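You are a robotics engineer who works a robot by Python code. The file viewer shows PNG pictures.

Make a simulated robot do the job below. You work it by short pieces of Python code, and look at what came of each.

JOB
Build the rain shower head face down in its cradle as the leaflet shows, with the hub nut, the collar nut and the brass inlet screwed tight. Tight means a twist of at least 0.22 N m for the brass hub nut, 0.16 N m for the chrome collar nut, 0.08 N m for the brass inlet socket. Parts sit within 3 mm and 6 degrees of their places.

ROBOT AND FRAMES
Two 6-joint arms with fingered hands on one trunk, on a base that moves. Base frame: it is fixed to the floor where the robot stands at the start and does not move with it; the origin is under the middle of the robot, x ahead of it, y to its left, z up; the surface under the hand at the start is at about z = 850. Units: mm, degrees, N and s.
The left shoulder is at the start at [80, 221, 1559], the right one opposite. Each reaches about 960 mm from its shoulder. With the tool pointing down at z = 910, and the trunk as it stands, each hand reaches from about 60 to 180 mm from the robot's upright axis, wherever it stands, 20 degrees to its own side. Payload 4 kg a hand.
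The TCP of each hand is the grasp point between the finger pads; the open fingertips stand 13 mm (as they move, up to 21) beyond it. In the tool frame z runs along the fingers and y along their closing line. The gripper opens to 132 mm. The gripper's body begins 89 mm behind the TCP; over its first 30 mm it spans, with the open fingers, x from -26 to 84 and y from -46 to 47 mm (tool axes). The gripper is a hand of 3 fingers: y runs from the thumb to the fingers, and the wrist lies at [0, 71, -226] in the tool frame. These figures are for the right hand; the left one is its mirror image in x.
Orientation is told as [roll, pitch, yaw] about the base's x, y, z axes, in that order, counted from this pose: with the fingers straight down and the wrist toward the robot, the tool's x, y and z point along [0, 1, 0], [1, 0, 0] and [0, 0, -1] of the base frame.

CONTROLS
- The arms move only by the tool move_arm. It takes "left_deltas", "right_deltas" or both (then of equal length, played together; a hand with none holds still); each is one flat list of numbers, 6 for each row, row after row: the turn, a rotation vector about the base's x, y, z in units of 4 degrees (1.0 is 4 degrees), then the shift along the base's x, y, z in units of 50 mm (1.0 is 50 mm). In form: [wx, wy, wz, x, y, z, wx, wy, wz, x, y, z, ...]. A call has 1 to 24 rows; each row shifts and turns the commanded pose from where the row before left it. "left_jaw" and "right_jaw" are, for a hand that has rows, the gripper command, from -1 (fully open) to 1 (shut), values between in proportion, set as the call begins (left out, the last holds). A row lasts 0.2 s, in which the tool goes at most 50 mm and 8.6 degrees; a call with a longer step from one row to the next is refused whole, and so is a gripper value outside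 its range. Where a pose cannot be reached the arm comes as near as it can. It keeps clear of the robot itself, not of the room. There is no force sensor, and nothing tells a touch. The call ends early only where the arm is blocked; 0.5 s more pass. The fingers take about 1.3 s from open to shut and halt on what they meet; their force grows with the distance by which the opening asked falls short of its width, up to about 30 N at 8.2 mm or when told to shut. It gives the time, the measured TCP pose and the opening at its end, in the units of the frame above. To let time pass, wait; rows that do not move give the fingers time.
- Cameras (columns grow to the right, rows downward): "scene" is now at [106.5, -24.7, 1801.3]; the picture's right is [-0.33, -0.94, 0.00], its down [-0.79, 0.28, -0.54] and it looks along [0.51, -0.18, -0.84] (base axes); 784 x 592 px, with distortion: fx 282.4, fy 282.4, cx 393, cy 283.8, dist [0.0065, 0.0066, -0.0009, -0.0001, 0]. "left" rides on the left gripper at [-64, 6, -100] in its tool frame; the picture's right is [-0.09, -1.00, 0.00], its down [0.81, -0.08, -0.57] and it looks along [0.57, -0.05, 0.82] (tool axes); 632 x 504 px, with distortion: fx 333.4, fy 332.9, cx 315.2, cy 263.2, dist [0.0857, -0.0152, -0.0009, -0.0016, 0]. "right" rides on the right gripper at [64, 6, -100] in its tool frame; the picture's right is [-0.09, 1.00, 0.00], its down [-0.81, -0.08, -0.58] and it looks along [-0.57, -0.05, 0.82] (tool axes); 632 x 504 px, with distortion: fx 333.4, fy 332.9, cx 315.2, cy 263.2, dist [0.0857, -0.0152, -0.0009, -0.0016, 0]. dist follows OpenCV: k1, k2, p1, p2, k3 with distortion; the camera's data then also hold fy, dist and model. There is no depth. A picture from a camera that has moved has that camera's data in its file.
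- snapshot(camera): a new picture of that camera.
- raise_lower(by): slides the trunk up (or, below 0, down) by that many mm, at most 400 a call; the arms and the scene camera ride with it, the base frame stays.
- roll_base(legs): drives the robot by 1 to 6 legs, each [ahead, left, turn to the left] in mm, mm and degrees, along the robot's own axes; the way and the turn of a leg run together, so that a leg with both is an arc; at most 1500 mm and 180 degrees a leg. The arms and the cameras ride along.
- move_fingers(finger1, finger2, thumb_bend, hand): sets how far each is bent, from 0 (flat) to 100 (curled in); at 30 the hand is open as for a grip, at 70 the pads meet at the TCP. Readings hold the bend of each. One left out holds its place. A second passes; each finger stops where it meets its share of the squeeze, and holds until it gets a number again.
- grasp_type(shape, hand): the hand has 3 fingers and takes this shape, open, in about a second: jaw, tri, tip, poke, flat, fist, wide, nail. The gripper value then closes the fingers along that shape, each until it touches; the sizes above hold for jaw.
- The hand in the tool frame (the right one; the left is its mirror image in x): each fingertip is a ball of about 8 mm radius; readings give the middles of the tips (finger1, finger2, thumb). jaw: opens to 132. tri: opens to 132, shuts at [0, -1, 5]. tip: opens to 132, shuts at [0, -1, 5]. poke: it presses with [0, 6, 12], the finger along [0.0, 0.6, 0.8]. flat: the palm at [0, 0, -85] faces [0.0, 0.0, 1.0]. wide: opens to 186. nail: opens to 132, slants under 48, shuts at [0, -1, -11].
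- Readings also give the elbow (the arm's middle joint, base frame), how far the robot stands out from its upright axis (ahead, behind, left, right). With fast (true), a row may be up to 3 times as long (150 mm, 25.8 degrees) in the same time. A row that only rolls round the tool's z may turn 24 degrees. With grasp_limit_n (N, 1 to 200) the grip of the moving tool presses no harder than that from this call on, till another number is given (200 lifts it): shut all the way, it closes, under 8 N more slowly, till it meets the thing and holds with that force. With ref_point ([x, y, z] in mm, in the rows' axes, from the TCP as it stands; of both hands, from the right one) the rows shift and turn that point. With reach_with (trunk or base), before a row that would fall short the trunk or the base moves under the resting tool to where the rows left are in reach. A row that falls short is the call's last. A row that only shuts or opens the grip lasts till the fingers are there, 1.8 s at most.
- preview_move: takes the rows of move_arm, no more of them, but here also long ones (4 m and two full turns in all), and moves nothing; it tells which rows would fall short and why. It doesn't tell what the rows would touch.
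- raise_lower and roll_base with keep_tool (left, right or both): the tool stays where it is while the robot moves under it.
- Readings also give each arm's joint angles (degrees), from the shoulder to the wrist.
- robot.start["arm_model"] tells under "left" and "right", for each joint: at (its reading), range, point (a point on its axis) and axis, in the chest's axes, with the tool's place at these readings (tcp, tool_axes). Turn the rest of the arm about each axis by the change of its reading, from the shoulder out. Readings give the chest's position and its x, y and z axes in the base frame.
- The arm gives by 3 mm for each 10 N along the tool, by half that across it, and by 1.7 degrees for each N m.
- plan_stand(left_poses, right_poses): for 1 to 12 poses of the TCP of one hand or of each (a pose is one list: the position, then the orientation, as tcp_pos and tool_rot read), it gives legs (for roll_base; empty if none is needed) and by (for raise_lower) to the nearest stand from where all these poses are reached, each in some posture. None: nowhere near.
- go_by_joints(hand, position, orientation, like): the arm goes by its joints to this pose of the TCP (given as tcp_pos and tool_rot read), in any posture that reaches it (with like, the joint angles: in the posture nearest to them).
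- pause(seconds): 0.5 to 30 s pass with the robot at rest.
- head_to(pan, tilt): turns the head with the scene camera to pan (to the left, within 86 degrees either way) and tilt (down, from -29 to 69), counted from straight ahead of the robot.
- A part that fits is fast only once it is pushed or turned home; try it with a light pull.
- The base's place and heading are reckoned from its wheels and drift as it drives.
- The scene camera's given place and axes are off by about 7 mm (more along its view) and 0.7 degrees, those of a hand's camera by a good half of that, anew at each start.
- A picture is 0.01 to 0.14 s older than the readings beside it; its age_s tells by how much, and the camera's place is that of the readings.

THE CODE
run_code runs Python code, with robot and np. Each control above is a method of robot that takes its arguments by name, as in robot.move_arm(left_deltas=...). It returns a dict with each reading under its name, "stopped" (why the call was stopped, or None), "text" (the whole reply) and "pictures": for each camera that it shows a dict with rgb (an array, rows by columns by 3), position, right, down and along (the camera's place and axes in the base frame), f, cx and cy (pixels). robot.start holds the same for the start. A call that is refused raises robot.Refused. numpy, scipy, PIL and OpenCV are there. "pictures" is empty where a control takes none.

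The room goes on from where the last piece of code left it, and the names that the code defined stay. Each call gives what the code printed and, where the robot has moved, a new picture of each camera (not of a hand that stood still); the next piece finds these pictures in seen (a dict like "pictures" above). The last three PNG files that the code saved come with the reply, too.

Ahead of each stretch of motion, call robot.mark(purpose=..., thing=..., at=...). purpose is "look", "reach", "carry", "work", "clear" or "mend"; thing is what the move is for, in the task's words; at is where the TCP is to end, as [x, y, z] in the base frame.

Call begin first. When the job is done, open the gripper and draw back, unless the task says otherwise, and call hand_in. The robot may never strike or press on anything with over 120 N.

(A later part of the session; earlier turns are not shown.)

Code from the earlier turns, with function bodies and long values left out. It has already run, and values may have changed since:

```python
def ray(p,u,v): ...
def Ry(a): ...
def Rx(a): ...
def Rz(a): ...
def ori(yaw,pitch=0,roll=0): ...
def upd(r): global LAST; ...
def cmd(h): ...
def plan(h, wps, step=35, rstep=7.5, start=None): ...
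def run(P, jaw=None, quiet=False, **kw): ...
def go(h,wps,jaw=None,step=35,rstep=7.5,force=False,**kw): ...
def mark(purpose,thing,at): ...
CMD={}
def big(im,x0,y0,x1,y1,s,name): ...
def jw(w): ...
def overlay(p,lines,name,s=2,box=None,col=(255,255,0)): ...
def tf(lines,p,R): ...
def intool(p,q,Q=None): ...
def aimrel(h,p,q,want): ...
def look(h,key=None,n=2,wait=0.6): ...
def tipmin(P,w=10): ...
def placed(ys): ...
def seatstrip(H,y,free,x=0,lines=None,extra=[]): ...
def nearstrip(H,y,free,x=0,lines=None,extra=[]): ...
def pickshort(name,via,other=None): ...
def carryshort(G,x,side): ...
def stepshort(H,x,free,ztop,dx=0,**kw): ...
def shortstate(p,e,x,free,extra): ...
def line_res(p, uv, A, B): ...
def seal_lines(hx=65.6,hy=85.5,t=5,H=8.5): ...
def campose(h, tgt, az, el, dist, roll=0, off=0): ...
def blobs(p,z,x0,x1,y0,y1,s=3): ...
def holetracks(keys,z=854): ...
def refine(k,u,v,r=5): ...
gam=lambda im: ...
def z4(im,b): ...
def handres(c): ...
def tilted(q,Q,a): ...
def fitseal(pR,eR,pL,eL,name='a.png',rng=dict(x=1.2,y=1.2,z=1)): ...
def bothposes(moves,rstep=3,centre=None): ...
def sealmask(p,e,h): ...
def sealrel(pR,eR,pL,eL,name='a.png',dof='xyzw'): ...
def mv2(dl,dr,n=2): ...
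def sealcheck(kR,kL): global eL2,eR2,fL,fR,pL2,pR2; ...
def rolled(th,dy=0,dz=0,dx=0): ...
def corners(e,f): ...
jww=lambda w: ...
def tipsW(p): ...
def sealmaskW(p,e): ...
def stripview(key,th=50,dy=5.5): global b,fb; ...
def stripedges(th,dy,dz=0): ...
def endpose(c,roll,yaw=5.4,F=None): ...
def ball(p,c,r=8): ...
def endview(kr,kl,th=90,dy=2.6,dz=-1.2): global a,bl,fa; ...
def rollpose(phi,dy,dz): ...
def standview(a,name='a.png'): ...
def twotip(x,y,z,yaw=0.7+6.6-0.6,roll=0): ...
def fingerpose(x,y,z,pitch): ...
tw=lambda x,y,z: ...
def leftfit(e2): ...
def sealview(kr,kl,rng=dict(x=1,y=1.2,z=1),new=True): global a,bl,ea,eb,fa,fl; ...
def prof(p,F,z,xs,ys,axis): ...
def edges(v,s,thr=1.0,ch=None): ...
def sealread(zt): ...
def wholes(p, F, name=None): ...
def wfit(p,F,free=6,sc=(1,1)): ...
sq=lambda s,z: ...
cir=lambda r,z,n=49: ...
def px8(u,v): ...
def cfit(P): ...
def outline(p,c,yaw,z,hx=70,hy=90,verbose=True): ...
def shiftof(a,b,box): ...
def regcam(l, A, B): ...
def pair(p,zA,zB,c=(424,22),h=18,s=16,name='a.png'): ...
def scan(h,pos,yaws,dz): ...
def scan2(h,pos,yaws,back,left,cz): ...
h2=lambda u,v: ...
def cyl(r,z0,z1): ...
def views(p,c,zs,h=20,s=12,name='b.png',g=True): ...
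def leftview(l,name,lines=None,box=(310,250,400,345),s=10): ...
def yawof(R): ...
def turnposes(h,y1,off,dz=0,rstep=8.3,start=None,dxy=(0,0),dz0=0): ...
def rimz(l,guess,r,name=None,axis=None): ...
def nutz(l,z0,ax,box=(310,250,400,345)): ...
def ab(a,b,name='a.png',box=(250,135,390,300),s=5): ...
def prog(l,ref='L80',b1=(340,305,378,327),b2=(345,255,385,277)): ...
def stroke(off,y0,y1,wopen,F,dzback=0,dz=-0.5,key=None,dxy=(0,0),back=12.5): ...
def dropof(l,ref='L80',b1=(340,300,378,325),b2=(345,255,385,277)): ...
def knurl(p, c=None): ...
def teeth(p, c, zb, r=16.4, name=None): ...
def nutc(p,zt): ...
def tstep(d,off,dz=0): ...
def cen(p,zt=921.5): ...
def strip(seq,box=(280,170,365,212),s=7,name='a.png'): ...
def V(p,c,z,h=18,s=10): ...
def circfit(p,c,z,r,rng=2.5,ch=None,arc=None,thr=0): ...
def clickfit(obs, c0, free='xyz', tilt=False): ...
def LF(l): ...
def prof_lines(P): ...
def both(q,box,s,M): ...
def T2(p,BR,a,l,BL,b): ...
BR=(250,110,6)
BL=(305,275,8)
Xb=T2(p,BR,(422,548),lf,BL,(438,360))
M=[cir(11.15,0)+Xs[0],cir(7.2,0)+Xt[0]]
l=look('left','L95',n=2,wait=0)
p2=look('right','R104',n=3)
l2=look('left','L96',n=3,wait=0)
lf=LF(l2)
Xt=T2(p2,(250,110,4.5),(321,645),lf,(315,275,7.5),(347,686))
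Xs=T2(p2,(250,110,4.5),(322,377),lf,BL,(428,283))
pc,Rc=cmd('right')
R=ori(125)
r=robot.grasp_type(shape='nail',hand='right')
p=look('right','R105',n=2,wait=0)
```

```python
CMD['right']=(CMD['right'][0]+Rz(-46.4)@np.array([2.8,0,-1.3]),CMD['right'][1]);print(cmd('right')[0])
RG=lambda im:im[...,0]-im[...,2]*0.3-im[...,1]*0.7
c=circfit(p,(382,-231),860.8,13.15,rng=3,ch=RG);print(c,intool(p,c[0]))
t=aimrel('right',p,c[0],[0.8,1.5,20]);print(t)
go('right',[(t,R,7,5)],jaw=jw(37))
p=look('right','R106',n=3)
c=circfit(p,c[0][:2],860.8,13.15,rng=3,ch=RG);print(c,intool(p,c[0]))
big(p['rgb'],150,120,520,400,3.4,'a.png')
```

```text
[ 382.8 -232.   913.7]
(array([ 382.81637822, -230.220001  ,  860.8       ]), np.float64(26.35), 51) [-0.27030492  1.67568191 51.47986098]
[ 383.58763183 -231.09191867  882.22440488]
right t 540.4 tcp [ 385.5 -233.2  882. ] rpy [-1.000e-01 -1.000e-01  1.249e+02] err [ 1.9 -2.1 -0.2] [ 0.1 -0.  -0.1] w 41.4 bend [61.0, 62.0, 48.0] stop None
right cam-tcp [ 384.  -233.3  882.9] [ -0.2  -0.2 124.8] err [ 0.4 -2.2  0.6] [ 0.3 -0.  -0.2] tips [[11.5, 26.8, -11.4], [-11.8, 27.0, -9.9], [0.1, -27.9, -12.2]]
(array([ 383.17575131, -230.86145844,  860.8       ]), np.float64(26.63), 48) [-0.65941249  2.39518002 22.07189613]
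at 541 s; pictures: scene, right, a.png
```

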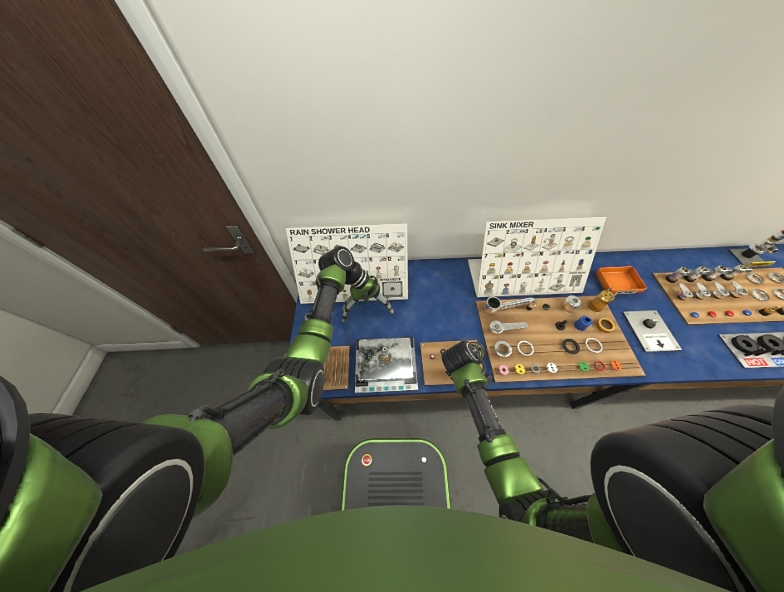

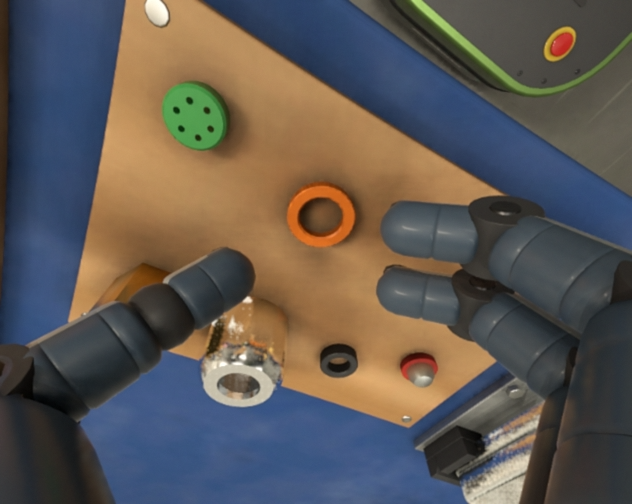

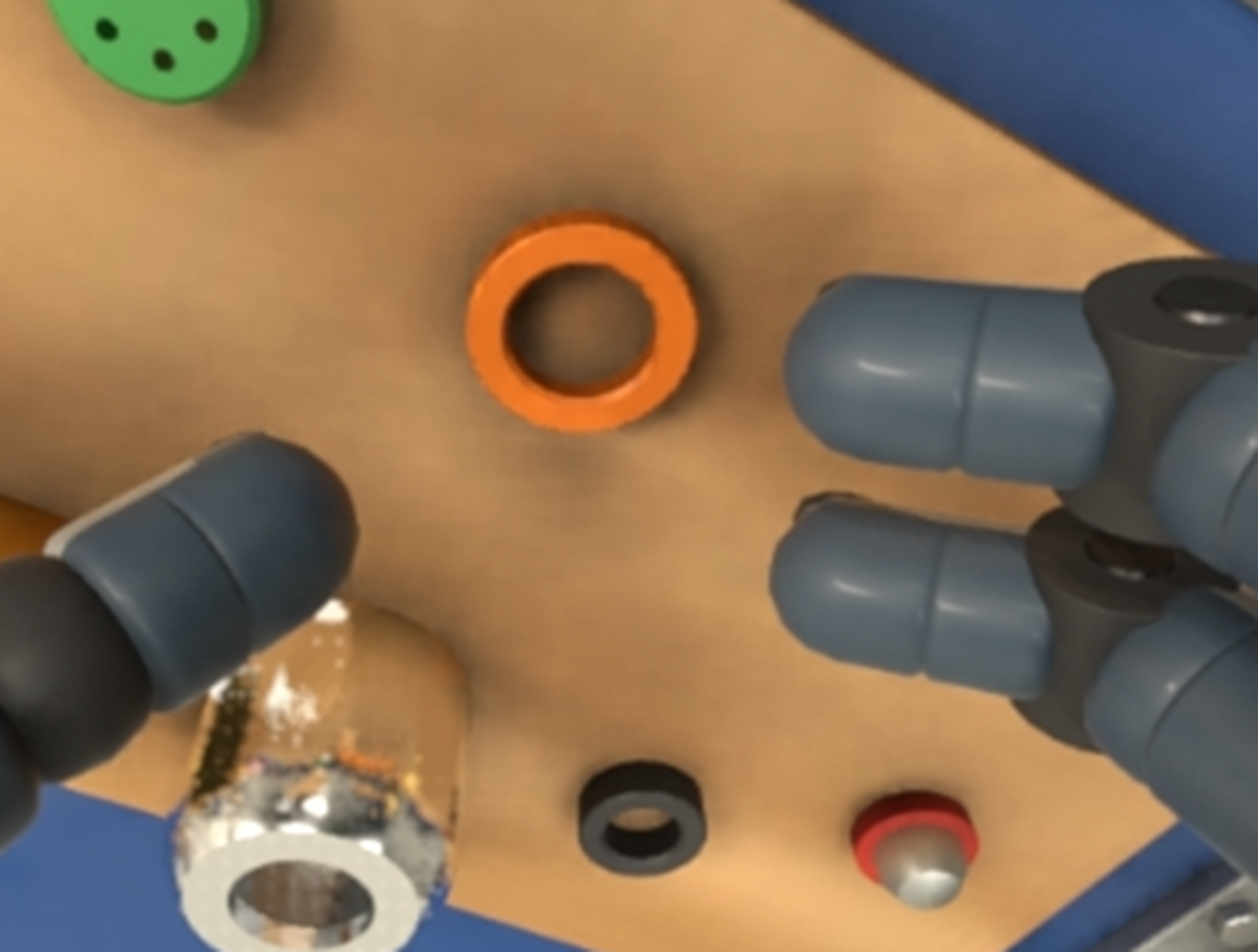

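```python
big(p['rgb'],365,190,455,330,8,'a.png');big(p['rgb'],170,235,270,335,9,'b.png')
def toolray(p,u,v):
    P,R=p['tool'];return R.T@(np.array(p['position'])-P),R.T@ray(p,u,v)
for (u,v),xs in [((385,270),[-9,-7.5,-6]),((391.5,204),[14,15.5,17]),((222,247),[3,4.5,6])]:
    o,d=toolray(p,u,v);print([(o+d*(x-o[0])/d[0]).round(1).tolist() for x in xs])
```

```text
[[-9.0, 23.2, -4.2], [-7.5, 22.8, -6.2], [-6.0, 22.5, -8.1]]
[[14.0, 25.0, -1.7], [15.5, 24.4, -4.7], [17.0, 23.8, -7.8]]
[[3.0, -30.7, -0.2], [4.5, -29.7, -2.7], [6.0, -28.8, -5.2]]
at 541 s; pictures: a.png, b.png
```

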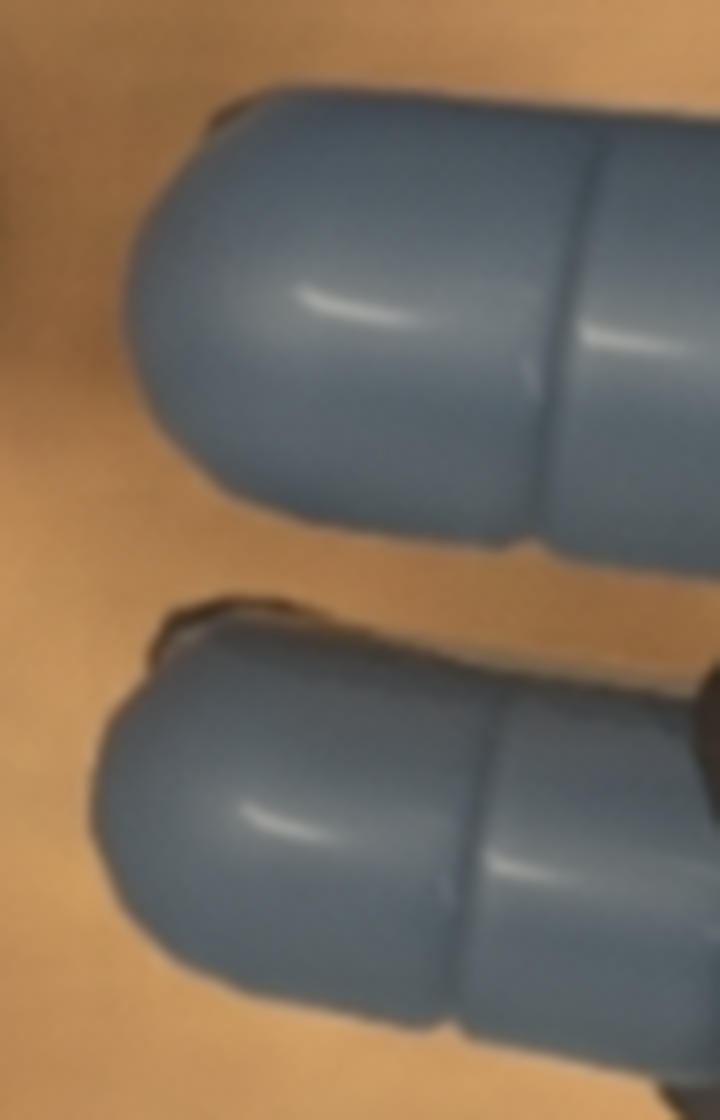

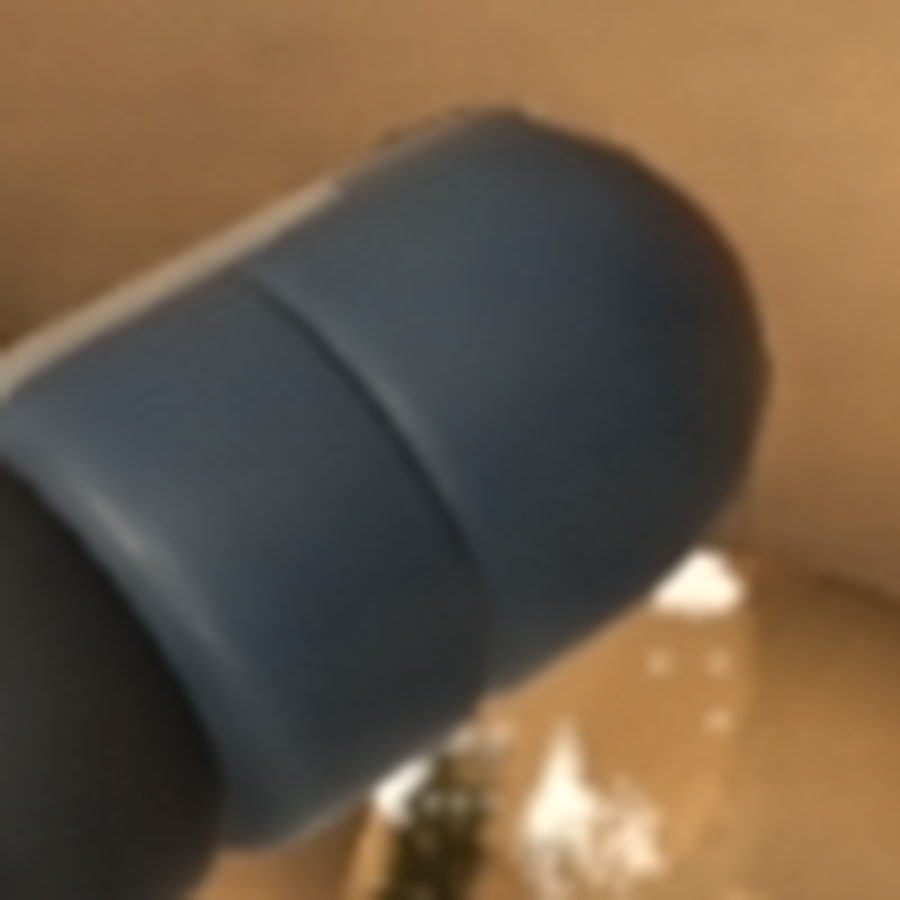

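```python
t=aimrel('right',p,np.array([c[0][0],c[0][1],857.]),[0.6,2.3,-0.5]);print(t)
pc,Rc=cmd('right')
go('right',[(np.array([t[0],t[1],864.]),R,9,5),(t,R,4,5)])
p=look('right','R107',n=3)
c=circfit(p,c[0][:2],860.8,13.15,rng=3,ch=RG);print(c,intool(p,c[0]))
big(p['rgb'],180,150,480,350,4,'a.png')
```

```text
[ 384.56979298 -230.18577307  855.85673035]
right t 542.9 tcp [ 385.6 -232.7  858.7] rpy [-1.000e-01 -1.000e-01  1.249e+02] err [ 1.  -2.5  2.8] [ 0.1 -0.  -0.1] w 37.2 bend [63.0, 63.0, 48.0] stop None
right cam-tcp [ 384.  -232.4  857.8] [-1.000e-01 -1.000e-01  1.248e+02] err [-0.6 -2.2  1.9] [ 0.1  0.  -0.2] tips [[11.8, 26.5, -11.0], [-11.9, 27.2, -11.6], [-0.1, -27.3, -12.0]]
(array([ 382.8598543 , -230.76448194,  860.8       ]), np.float64(26.65), 42) [ 0.01823148  1.99277948 -3.0406729 ]
at 543 s; pictures: scene, right, a.png
```

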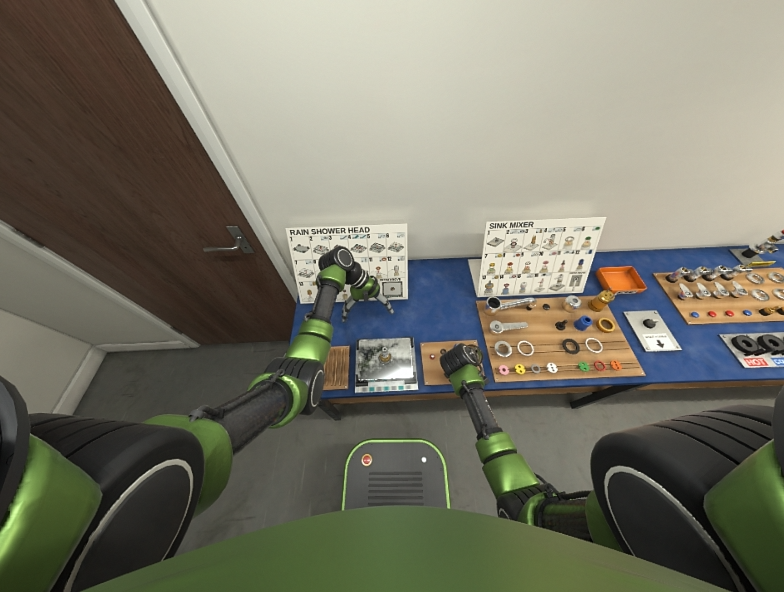

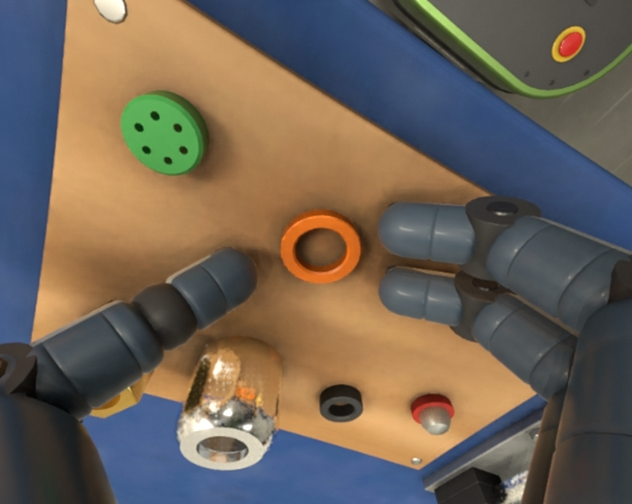

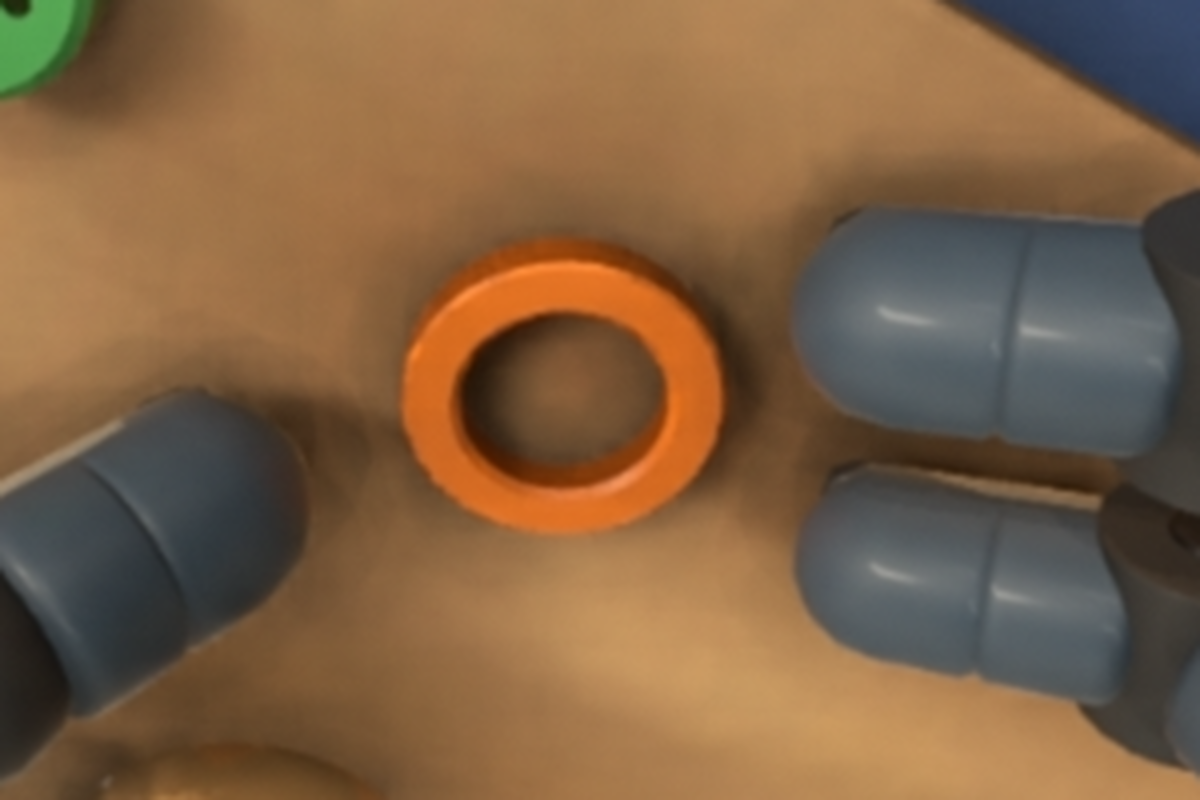

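```python
pc,Rc=cmd('right')
go('right',[(pc+[0,0,-2.5],Rc,4,5)])
p2=look('right','R108',n=3)
c=circfit(p2,c[0][:2],860.8,13.15,rng=3,ch=RG);print(c,intool(p2,c[0]),shiftof(p,p2,(270,200,370,290)))
big(p2['rgb'],180,150,480,350,4,'a.png')
```

```text
right t 543.9 tcp [ 384.  -231.3  856.5] rpy [-1.000e-01 -1.000e-01  1.249e+02] err [-0.6 -1.1  3.1] [ 0.1 -0.  -0.1] w 37.2 bend [63.0, 63.0, 48.0] stop None
right cam-tcp [ 384.7 -231.8  856.4] [-1.000e-01  0.000e+00  1.248e+02] err [ 0.1 -1.6  3. ] [ 0.  -0.1 -0.2] tips [[11.8, 26.5, -11.0], [-11.9, 27.2, -11.6], [-0.1, -27.3, -12.0]]
(array([ 383.75636902, -229.85202339,  860.8       ]), np.float64(26.75), 39) [-0.34803099  2.1657228  -4.41100395] (array([0.73, 3.12], dtype=float32), 0.985)
at 544 s; pictures: scene, a.png
```

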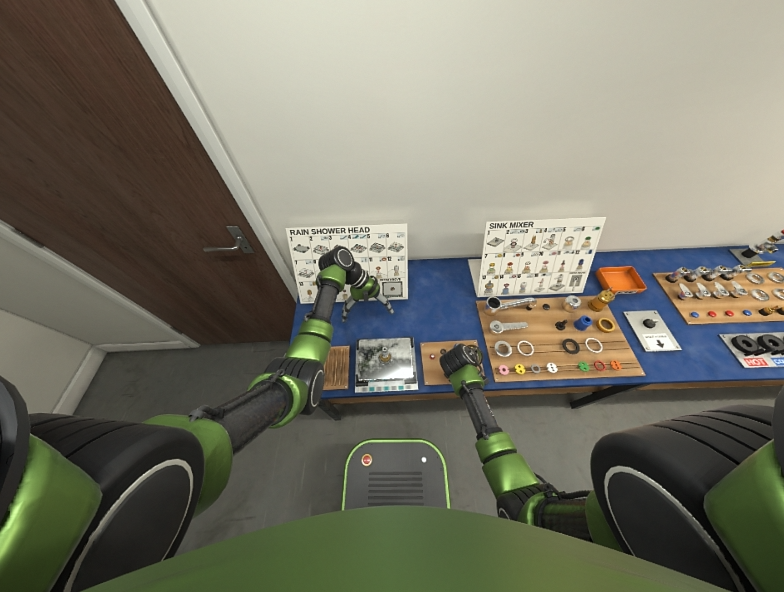

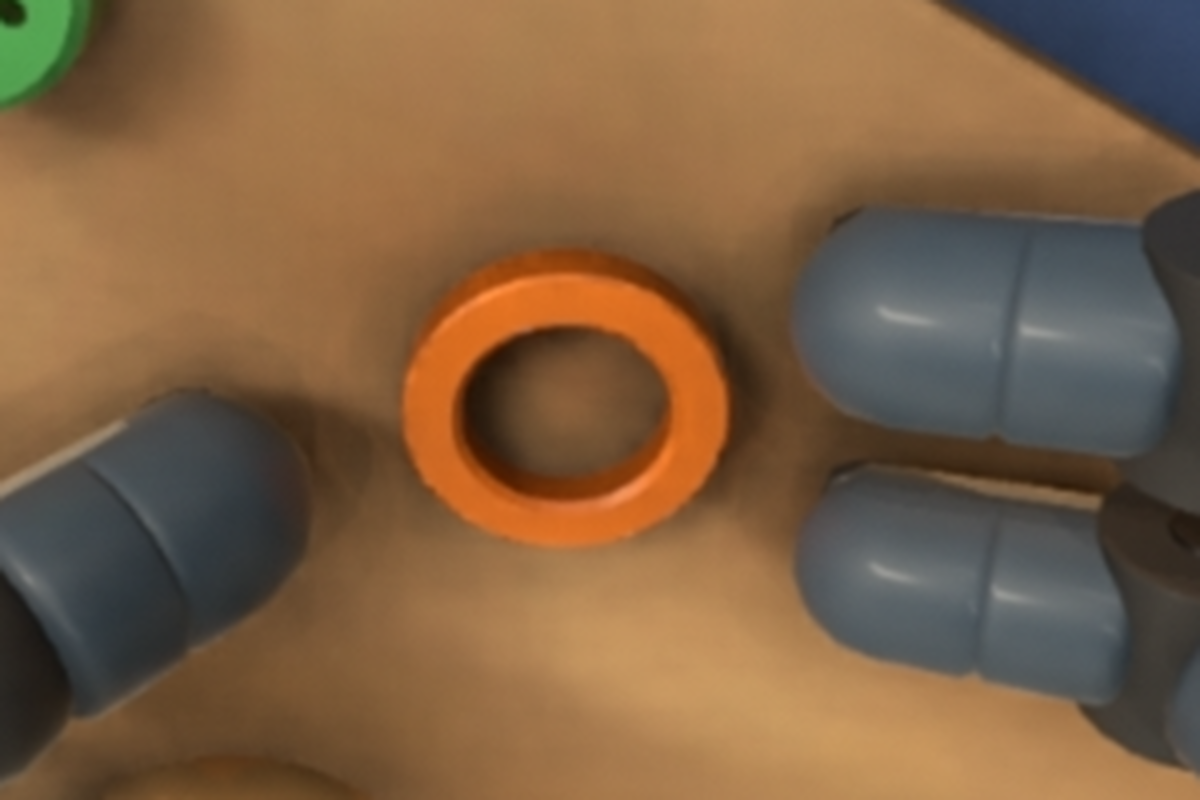

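```python
pc,Rc=cmd('right')
go('right',[(pc+[0,0,-0.6],Rc,4,5)],jaw=1,grasp_limit_n=5)
p1=look('right','R109',n=2)
mark('carry','orange ring',[428,22,970])
pc,Rc=cmd('right')
go('right',[(pc+[0,0,24],Rc,8,5)])
p=look('right','R110',n=3)
ab(p1,p,box=(240,180,410,320),s=4.2)
```

```text
right t 545.9 tcp [ 385.5 -229.9  855.4] rpy [-1.00e-01 -1.00e-01  1.25e+02] err [0.9 0.3 2.6] [ 0.1 -0.  -0. ] w 15.8 bend [70.0, 72.0, 50.0] stop None
right cam-tcp [ 385.4 -230.   855.8] [-2.000e-01 -1.000e-01  1.248e+02] err [0.8 0.2 3.1] [ 0.2 -0.1 -0.2] tips [[11.6, 17.2, -10.4], [-12.2, 14.4, -10.8], [-0.6, -17.1, -12.5]]
right t 547.5 tcp [ 385.4 -229.5  877.9] rpy [-1.00e-01 -2.00e-01  1.25e+02] err [0.9 0.7 1.1] [ 0.2  0.  -0. ] w 14.1 bend [71.0, 72.0, 51.0] stop None
right cam-tcp [ 384.1 -230.6  876.4] [-1.000e-01 -3.000e-01  1.249e+02] err [-0.5 -0.4 -0.4] [ 0.3  0.1 -0.1] tips [[11.3, 16.1, -11.0], [-12.0, 12.9, -10.9], [0.3, -16.2, -11.4]]
at 548 s; pictures: scene, right, a.png
```

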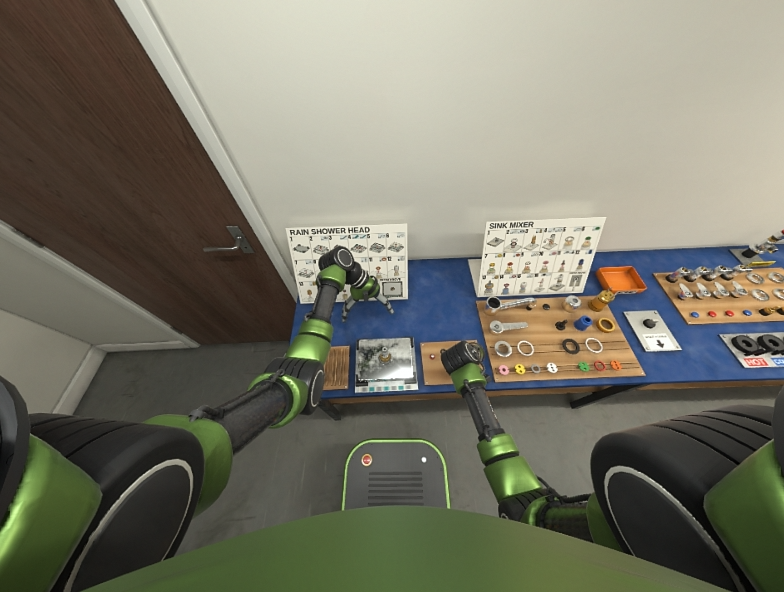

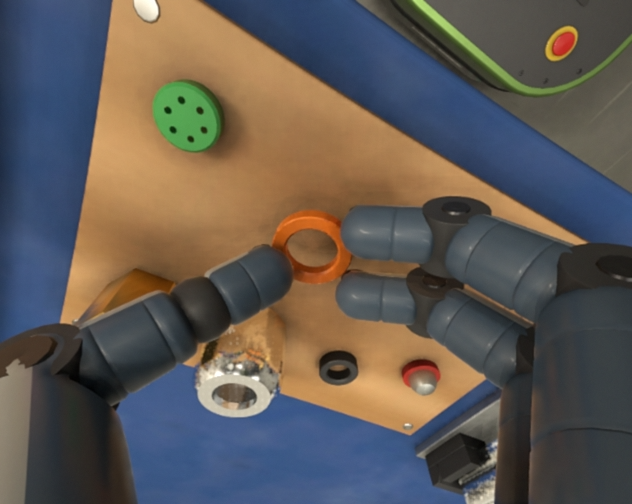

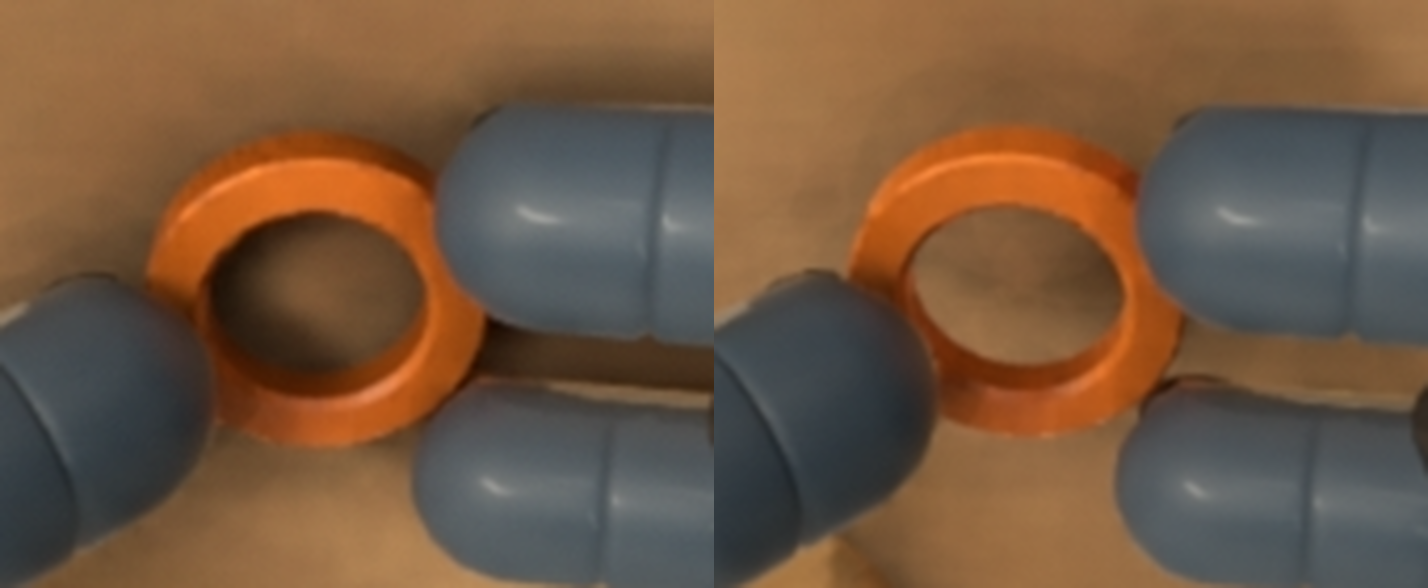

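```python
p2=look('right','R111',n=3,wait=0.8)
print(shiftof(p,p2,(285,205,335,290)))
RING=[cir(13.15,0),cir(8.9,0),cir(13.15,-3.8),cir(8.6,-3.8)]
big(p2['rgb'],262,200,366,296,10,'a.png')
```

```text
right cam-tcp [ 384.2 -230.6  876.4] [-1.000e-01 -3.000e-01  1.249e+02] err [-0.4 -0.5 -0.4] [ 0.3  0.1 -0.1] tips [[11.3, 16.1, -11.0], [-12.4, 13.1, -10.3], [0.3, -16.2, -11.4]]
(array([ 0.35, -0.03], dtype=float32), 0.952)
at 549 s; pictures: scene, a.png
```

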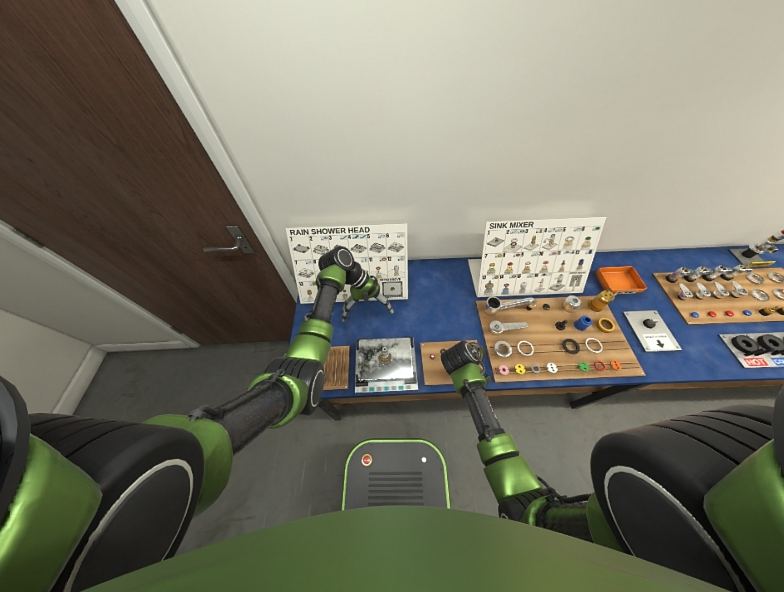

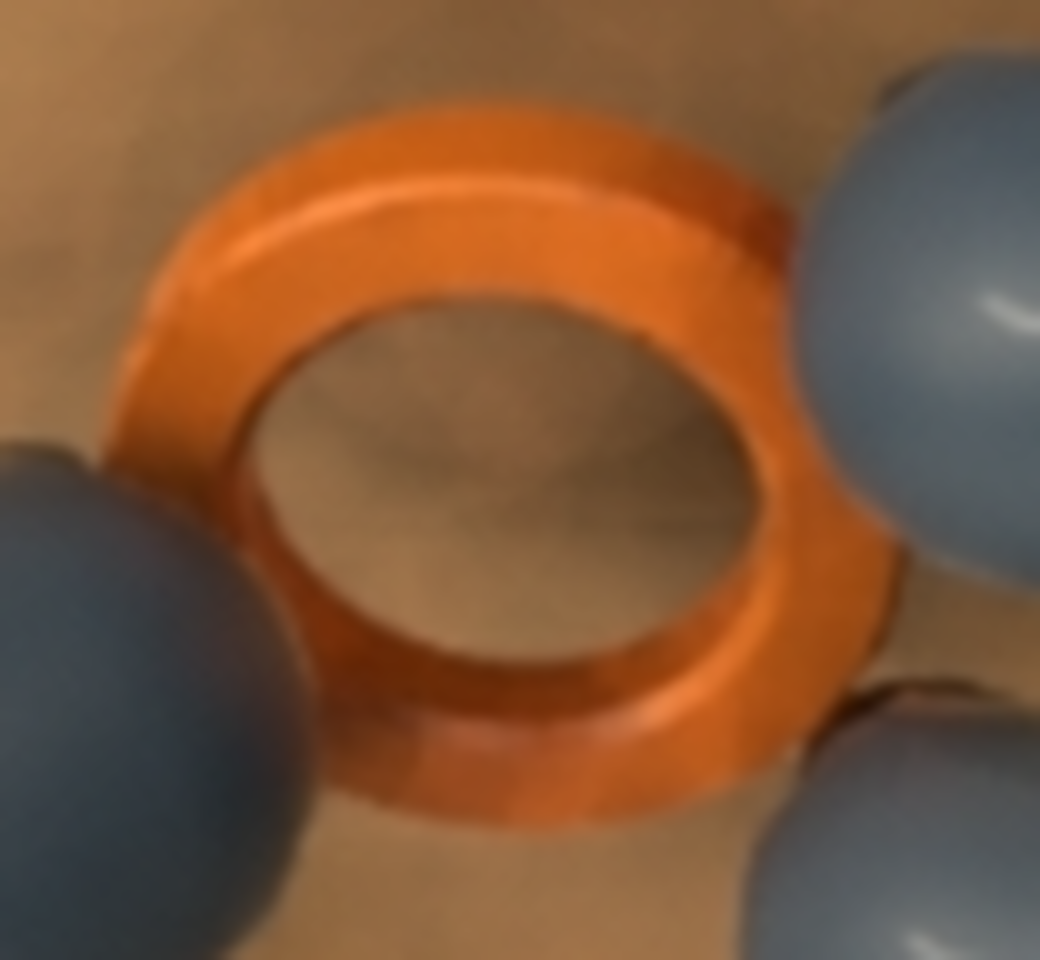

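```python
B=(262,200,10)
obs=[(p2,B,[(480,182),(330,208),(620,200),(112,440),(520,828),(340,792),(720,788),(870,660),(905,560)],13.15,0),
     (p2,B,[(480,103),(300,148),(680,143),(780,205)],13.15,-3.8),
     (p2,B,[(470,293),(300,350),(650,340),(760,470)],8.7,0),(p2,B,[(520,665),(380,628),(680,620),(280,535)],8.7,-3.8)]
c0=p2['tool'][0]+p2['tool'][1]@np.array([0,0,-5.])
F=clickfit(obs,c0,tilt=True);print(F,intool(p2,F[0]))
Rr=Rx(F[1][0])@Ry(F[1][1]);print('normal in tool',p2['tool'][1].T@Rr[:,2])
_=overlay(p2,tf(RING,F[0],Rr),'a.png',s=10,box=(262,200,366,296))
```

```text
(array([ 383.78, -231.75,  880.99]), array([2.4, 5. ]), array([-0.9, -1. , -0.7, -0.9, -0. ,  0. , -0. ,  0. , -0.2,  0.7,  0.4,
        0.5,  0.2,  0.6,  1.2,  0.2, -0.1,  0.4,  0.3,  0.1,  0.1,  0. ,
        0.1])) [ 0.93050945 -0.67178143 -4.59680562]
normal in tool [-0.04963837 -0.07921222 -0.99562114]
at 549 s; pictures: a.png
```

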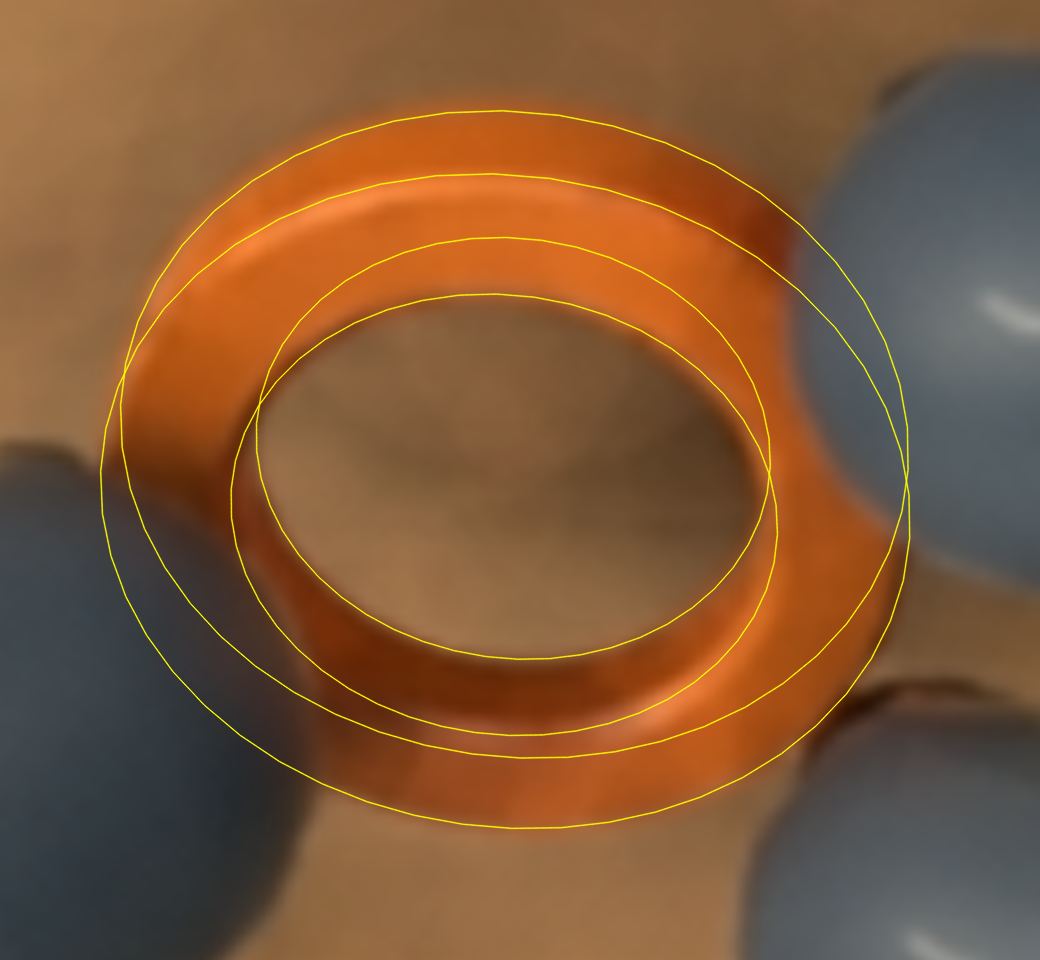

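```python
off=np.array([0.9,-0.5]);Rf=ori(125)
tg=np.array([427.8,22.8,0])-Rf@np.array([off[0],off[1],0])-[0.3,0,0];tg[2]=972
go('right',[(np.array([387,-222,905.]),Rf,15,5),(np.array([398,-165,955.]),Rf,28,5),(np.array([421,-25,985.]),Rf,32,5),(tg+[0,-6,9],Rf,20,5),(tg,Rf,6,5)])
p=look('right','R112',n=3);l=look('left','L97',n=3,wait=0)
print(shiftof(p2,p,(285,205,335,230)))
big(p['rgb'],250,160,390,300,7,'a.png')
big(l['rgb'],315,305,410,415,9,'b.png')
```

```text
right t 552.4 tcp [426.2  23.9 974. ] rpy [  0.   -0.2 124.9] err [-1.7  0.1  2. ] [ 0.2  0.1 -0.1] w 13.9 bend [71.0, 72.0, 51.0] stop None
right cam-tcp [427.7  23.1 973.6] [-1.00e-01 -1.00e-01  1.25e+02] err [-0.3 -0.7  1.6] [ 0.2 -0.  -0. ] tips [[12.1, 16.4, -10.5], [-12.5, 13.0, -11.2], [-0.6, -15.8, -13.3]]
left cam-tcp [545.6  75.7 976.8] [14.8 -1.8 96.8] err [-2.4 -2.3  4.8] [-0.  -0.1  0. ] tips [[-12.5, 78.0, 2.9], [12.0, 78.1, 3.4], [-0.4, -78.2, 2.1]]
(array([32.58,  1.42], dtype=float32), 0.398)
at 553 s; pictures: scene, right, a.png, b.png
```

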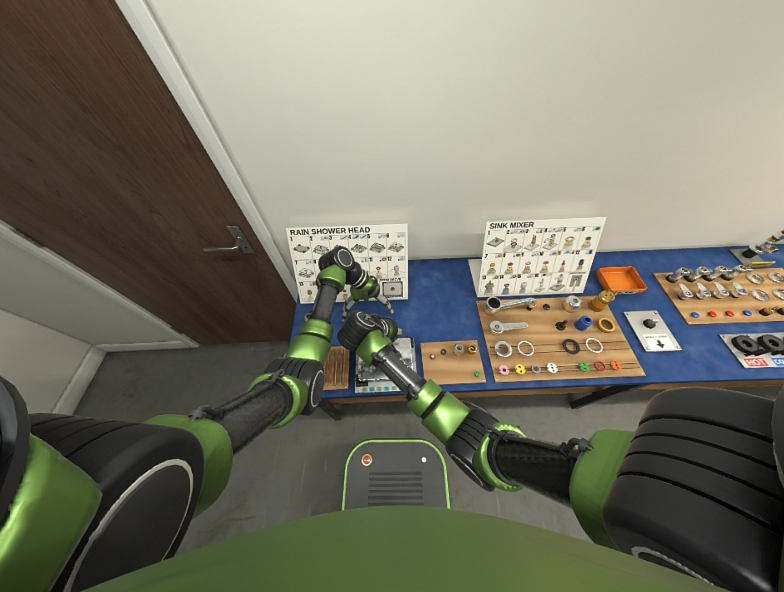

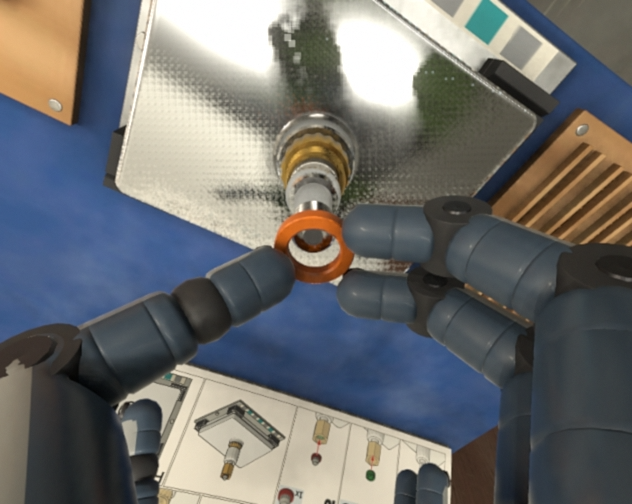

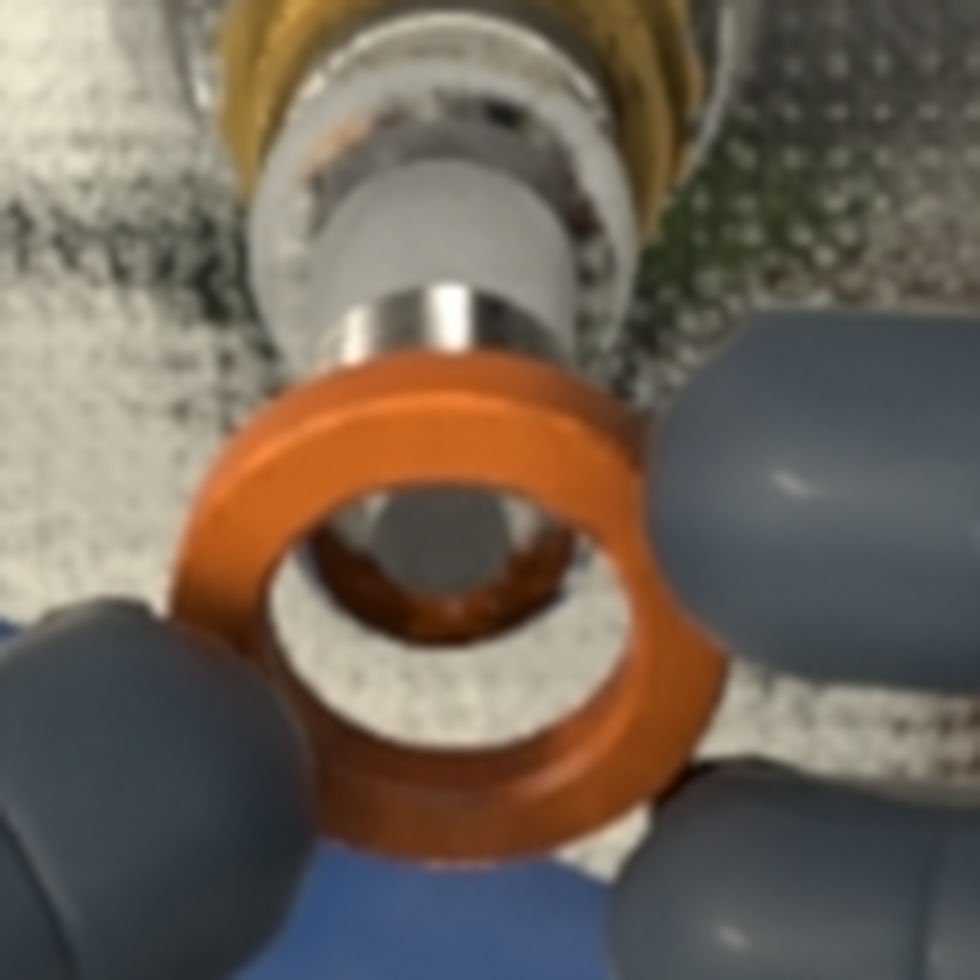

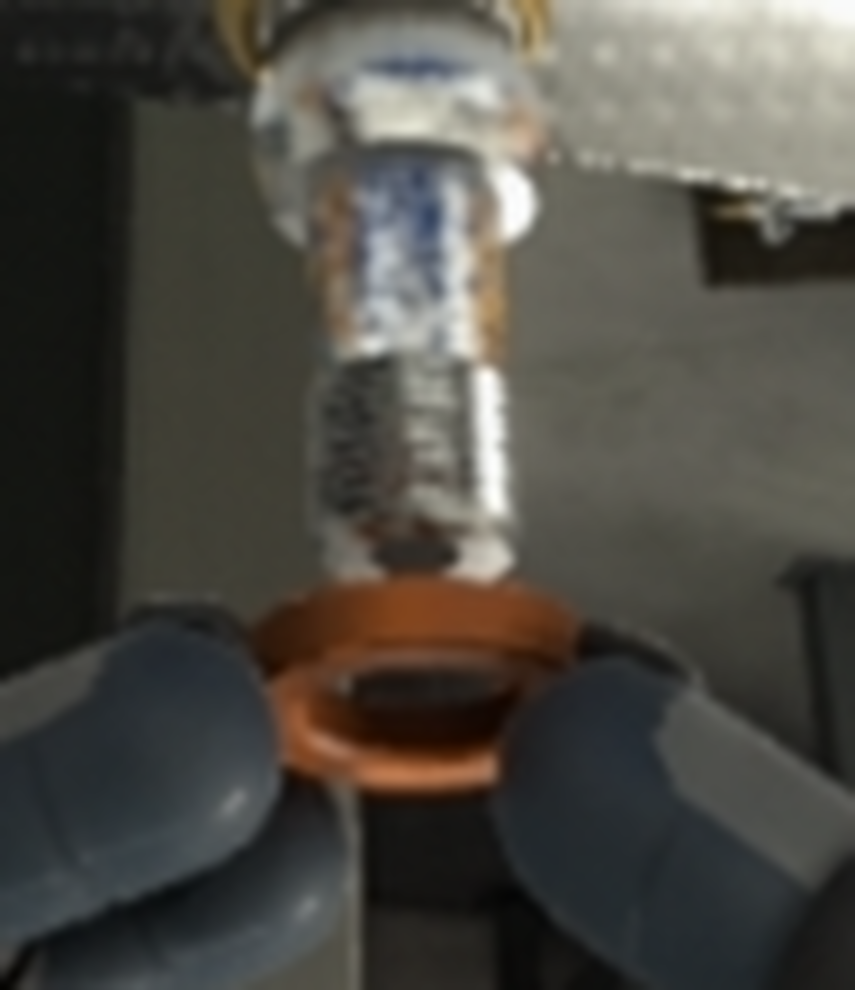

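```python
lf=LF(l);BR=(250,160,7);BL=(315,305,9)
Xt=T2(p,BR,(441,535),lf,BL,(417,553));print(Xt)
obs=[(p,BR,[(450,400),(300,432),(590,428),(172,610),(450,866),(330,842),(600,828),(725,680)],13.15,0),
     (p,BR,[(450,350),(290,395),(600,392)],13.15,-3.8),
     (p,BR,[(450,482),(310,535),(580,528),(630,620)],8.7,0),(p,BR,[(450,750),(330,705),(570,715),(272,600)],8.7,-3.8),
     (lf,BL,[(420,578),(310,592),(530,597),(255,635)],13.15,-3.8),(lf,BL,[(420,795),(310,772),(490,790)],13.15,0)]
F=clickfit(obs,Xt[0]+[0,0,10],tilt=True);Rr=Rx(F[1][0])@Ry(F[1][1]);bot=F[0]+Rr@[0,0,-3.8];print(F,bot-Xt[0],intool(p,F[0]))
M=tf(RING,F[0],Rr)+[cir(7.2,0)+Xt[0]]
overlay(p,M,'a.png',s=7,box=(250,160,390,300));_=overlay(lf,M,'b.png',s=9,box=(315,305,410,415))
```

```text
(array([427.42388419,  22.41229607, 967.38317771]), [[0.3, 0.1], [0.2, -0.0]])
(array([426.55,  22.31, 978.95]), array([0.1, 2.7]), array([-0.4, -0.3,  0.1, -1.1,  0.3,  0.2, -0.5, -0.9,  0.5, -0.1, -0.1,
        0.7, -0. ,  0.3, -1. ,  0.6, -0.2,  0.3, -0.6,  0.3,  0.4, -0. ,
       -0.8,  0.4, -0.2,  0.4,  0. ,  0.1])) [-1.0528887  -0.09567118  7.77104655] [ 1.34517189  0.03029183 -5.36278214]
at 553 s; pictures: a.png, b.png
```

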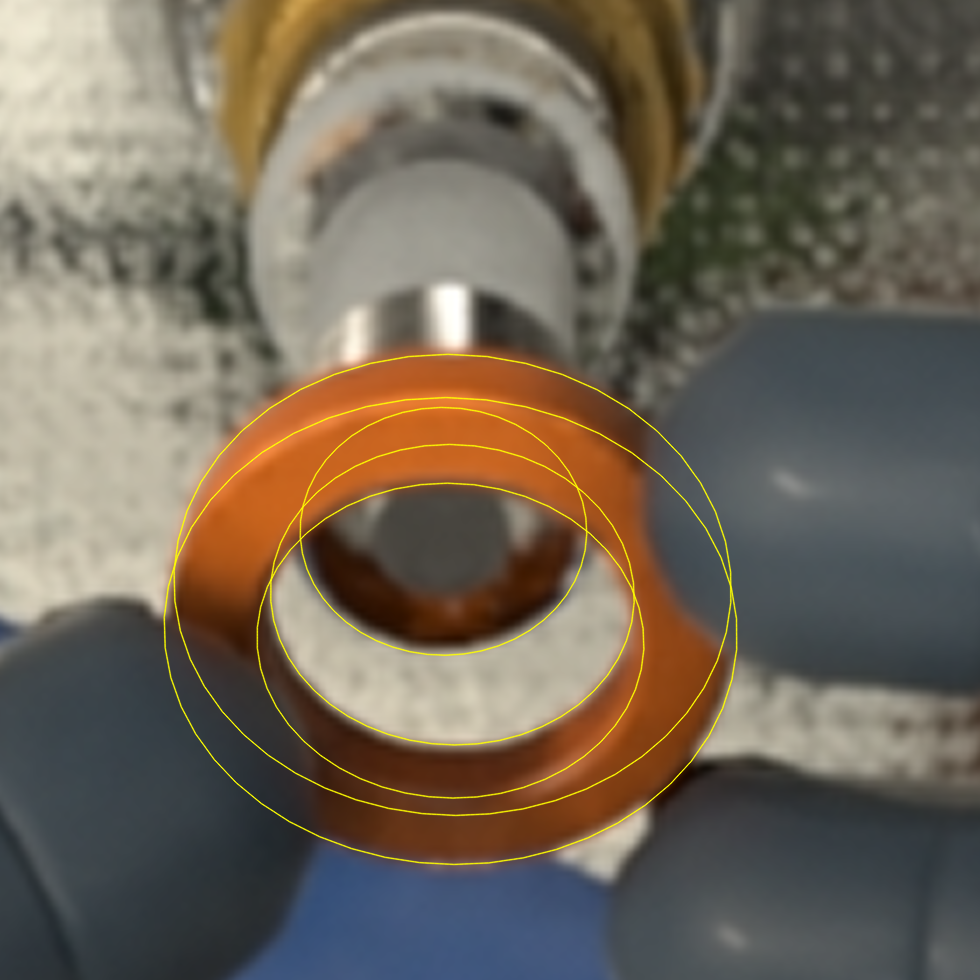

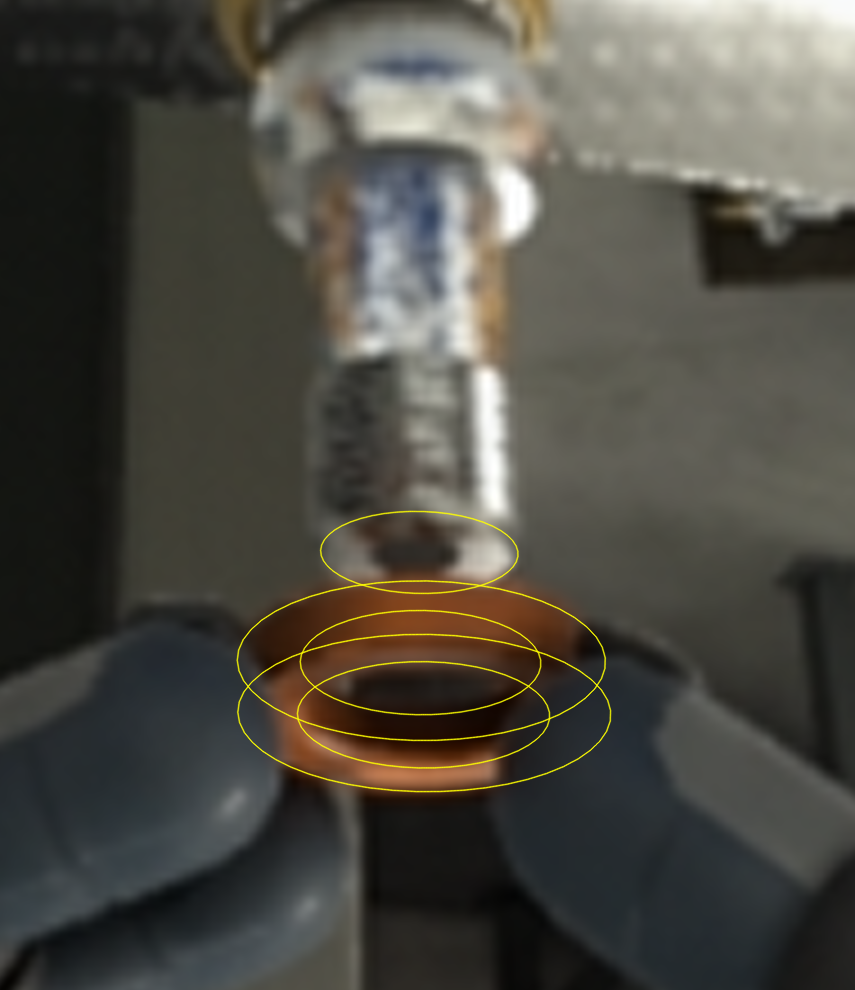

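```python
pc,Rc=cmd('right')
go('right',[(pc+[0.8,0.1,-6.3],Rc,3.2,5)])
p=look('right','R113',n=3);l=look('left','L98',n=3,wait=0)
big(p['rgb'],250,160,390,300,7,'a.png')
big(l['rgb'],315,305,410,415,9,'b.png')
```

```text
right t 553.8 tcp [429.5  24.1 967.3] rpy [-1.000e-01 -2.000e-01  1.249e+02] err [0.8 0.3 1.6] [ 0.2  0.  -0.1] w 13.9 bend [71.0, 72.0, 51.0] stop None
right cam-tcp [428.   23.2 967. ] [-0.000e+00 -1.000e-01  1.248e+02] err [-0.7 -0.7  1.3] [ 0.1  0.  -0.2] tips [[12.1, 16.4, -10.5], [-12.5, 13.0, -11.2], [-0.6, -15.8, -13.3]]
left cam-tcp [545.6  75.7 976.8] [14.8 -1.8 96.8] err [-2.4 -2.3  4.8] [-0.  -0.1  0. ] tips [[-12.5, 78.0, 2.9], [12.0, 78.1, 3.4], [-0.4, -78.2, 2.1]]
at 554 s; pictures: scene, right, a.png, b.png
```

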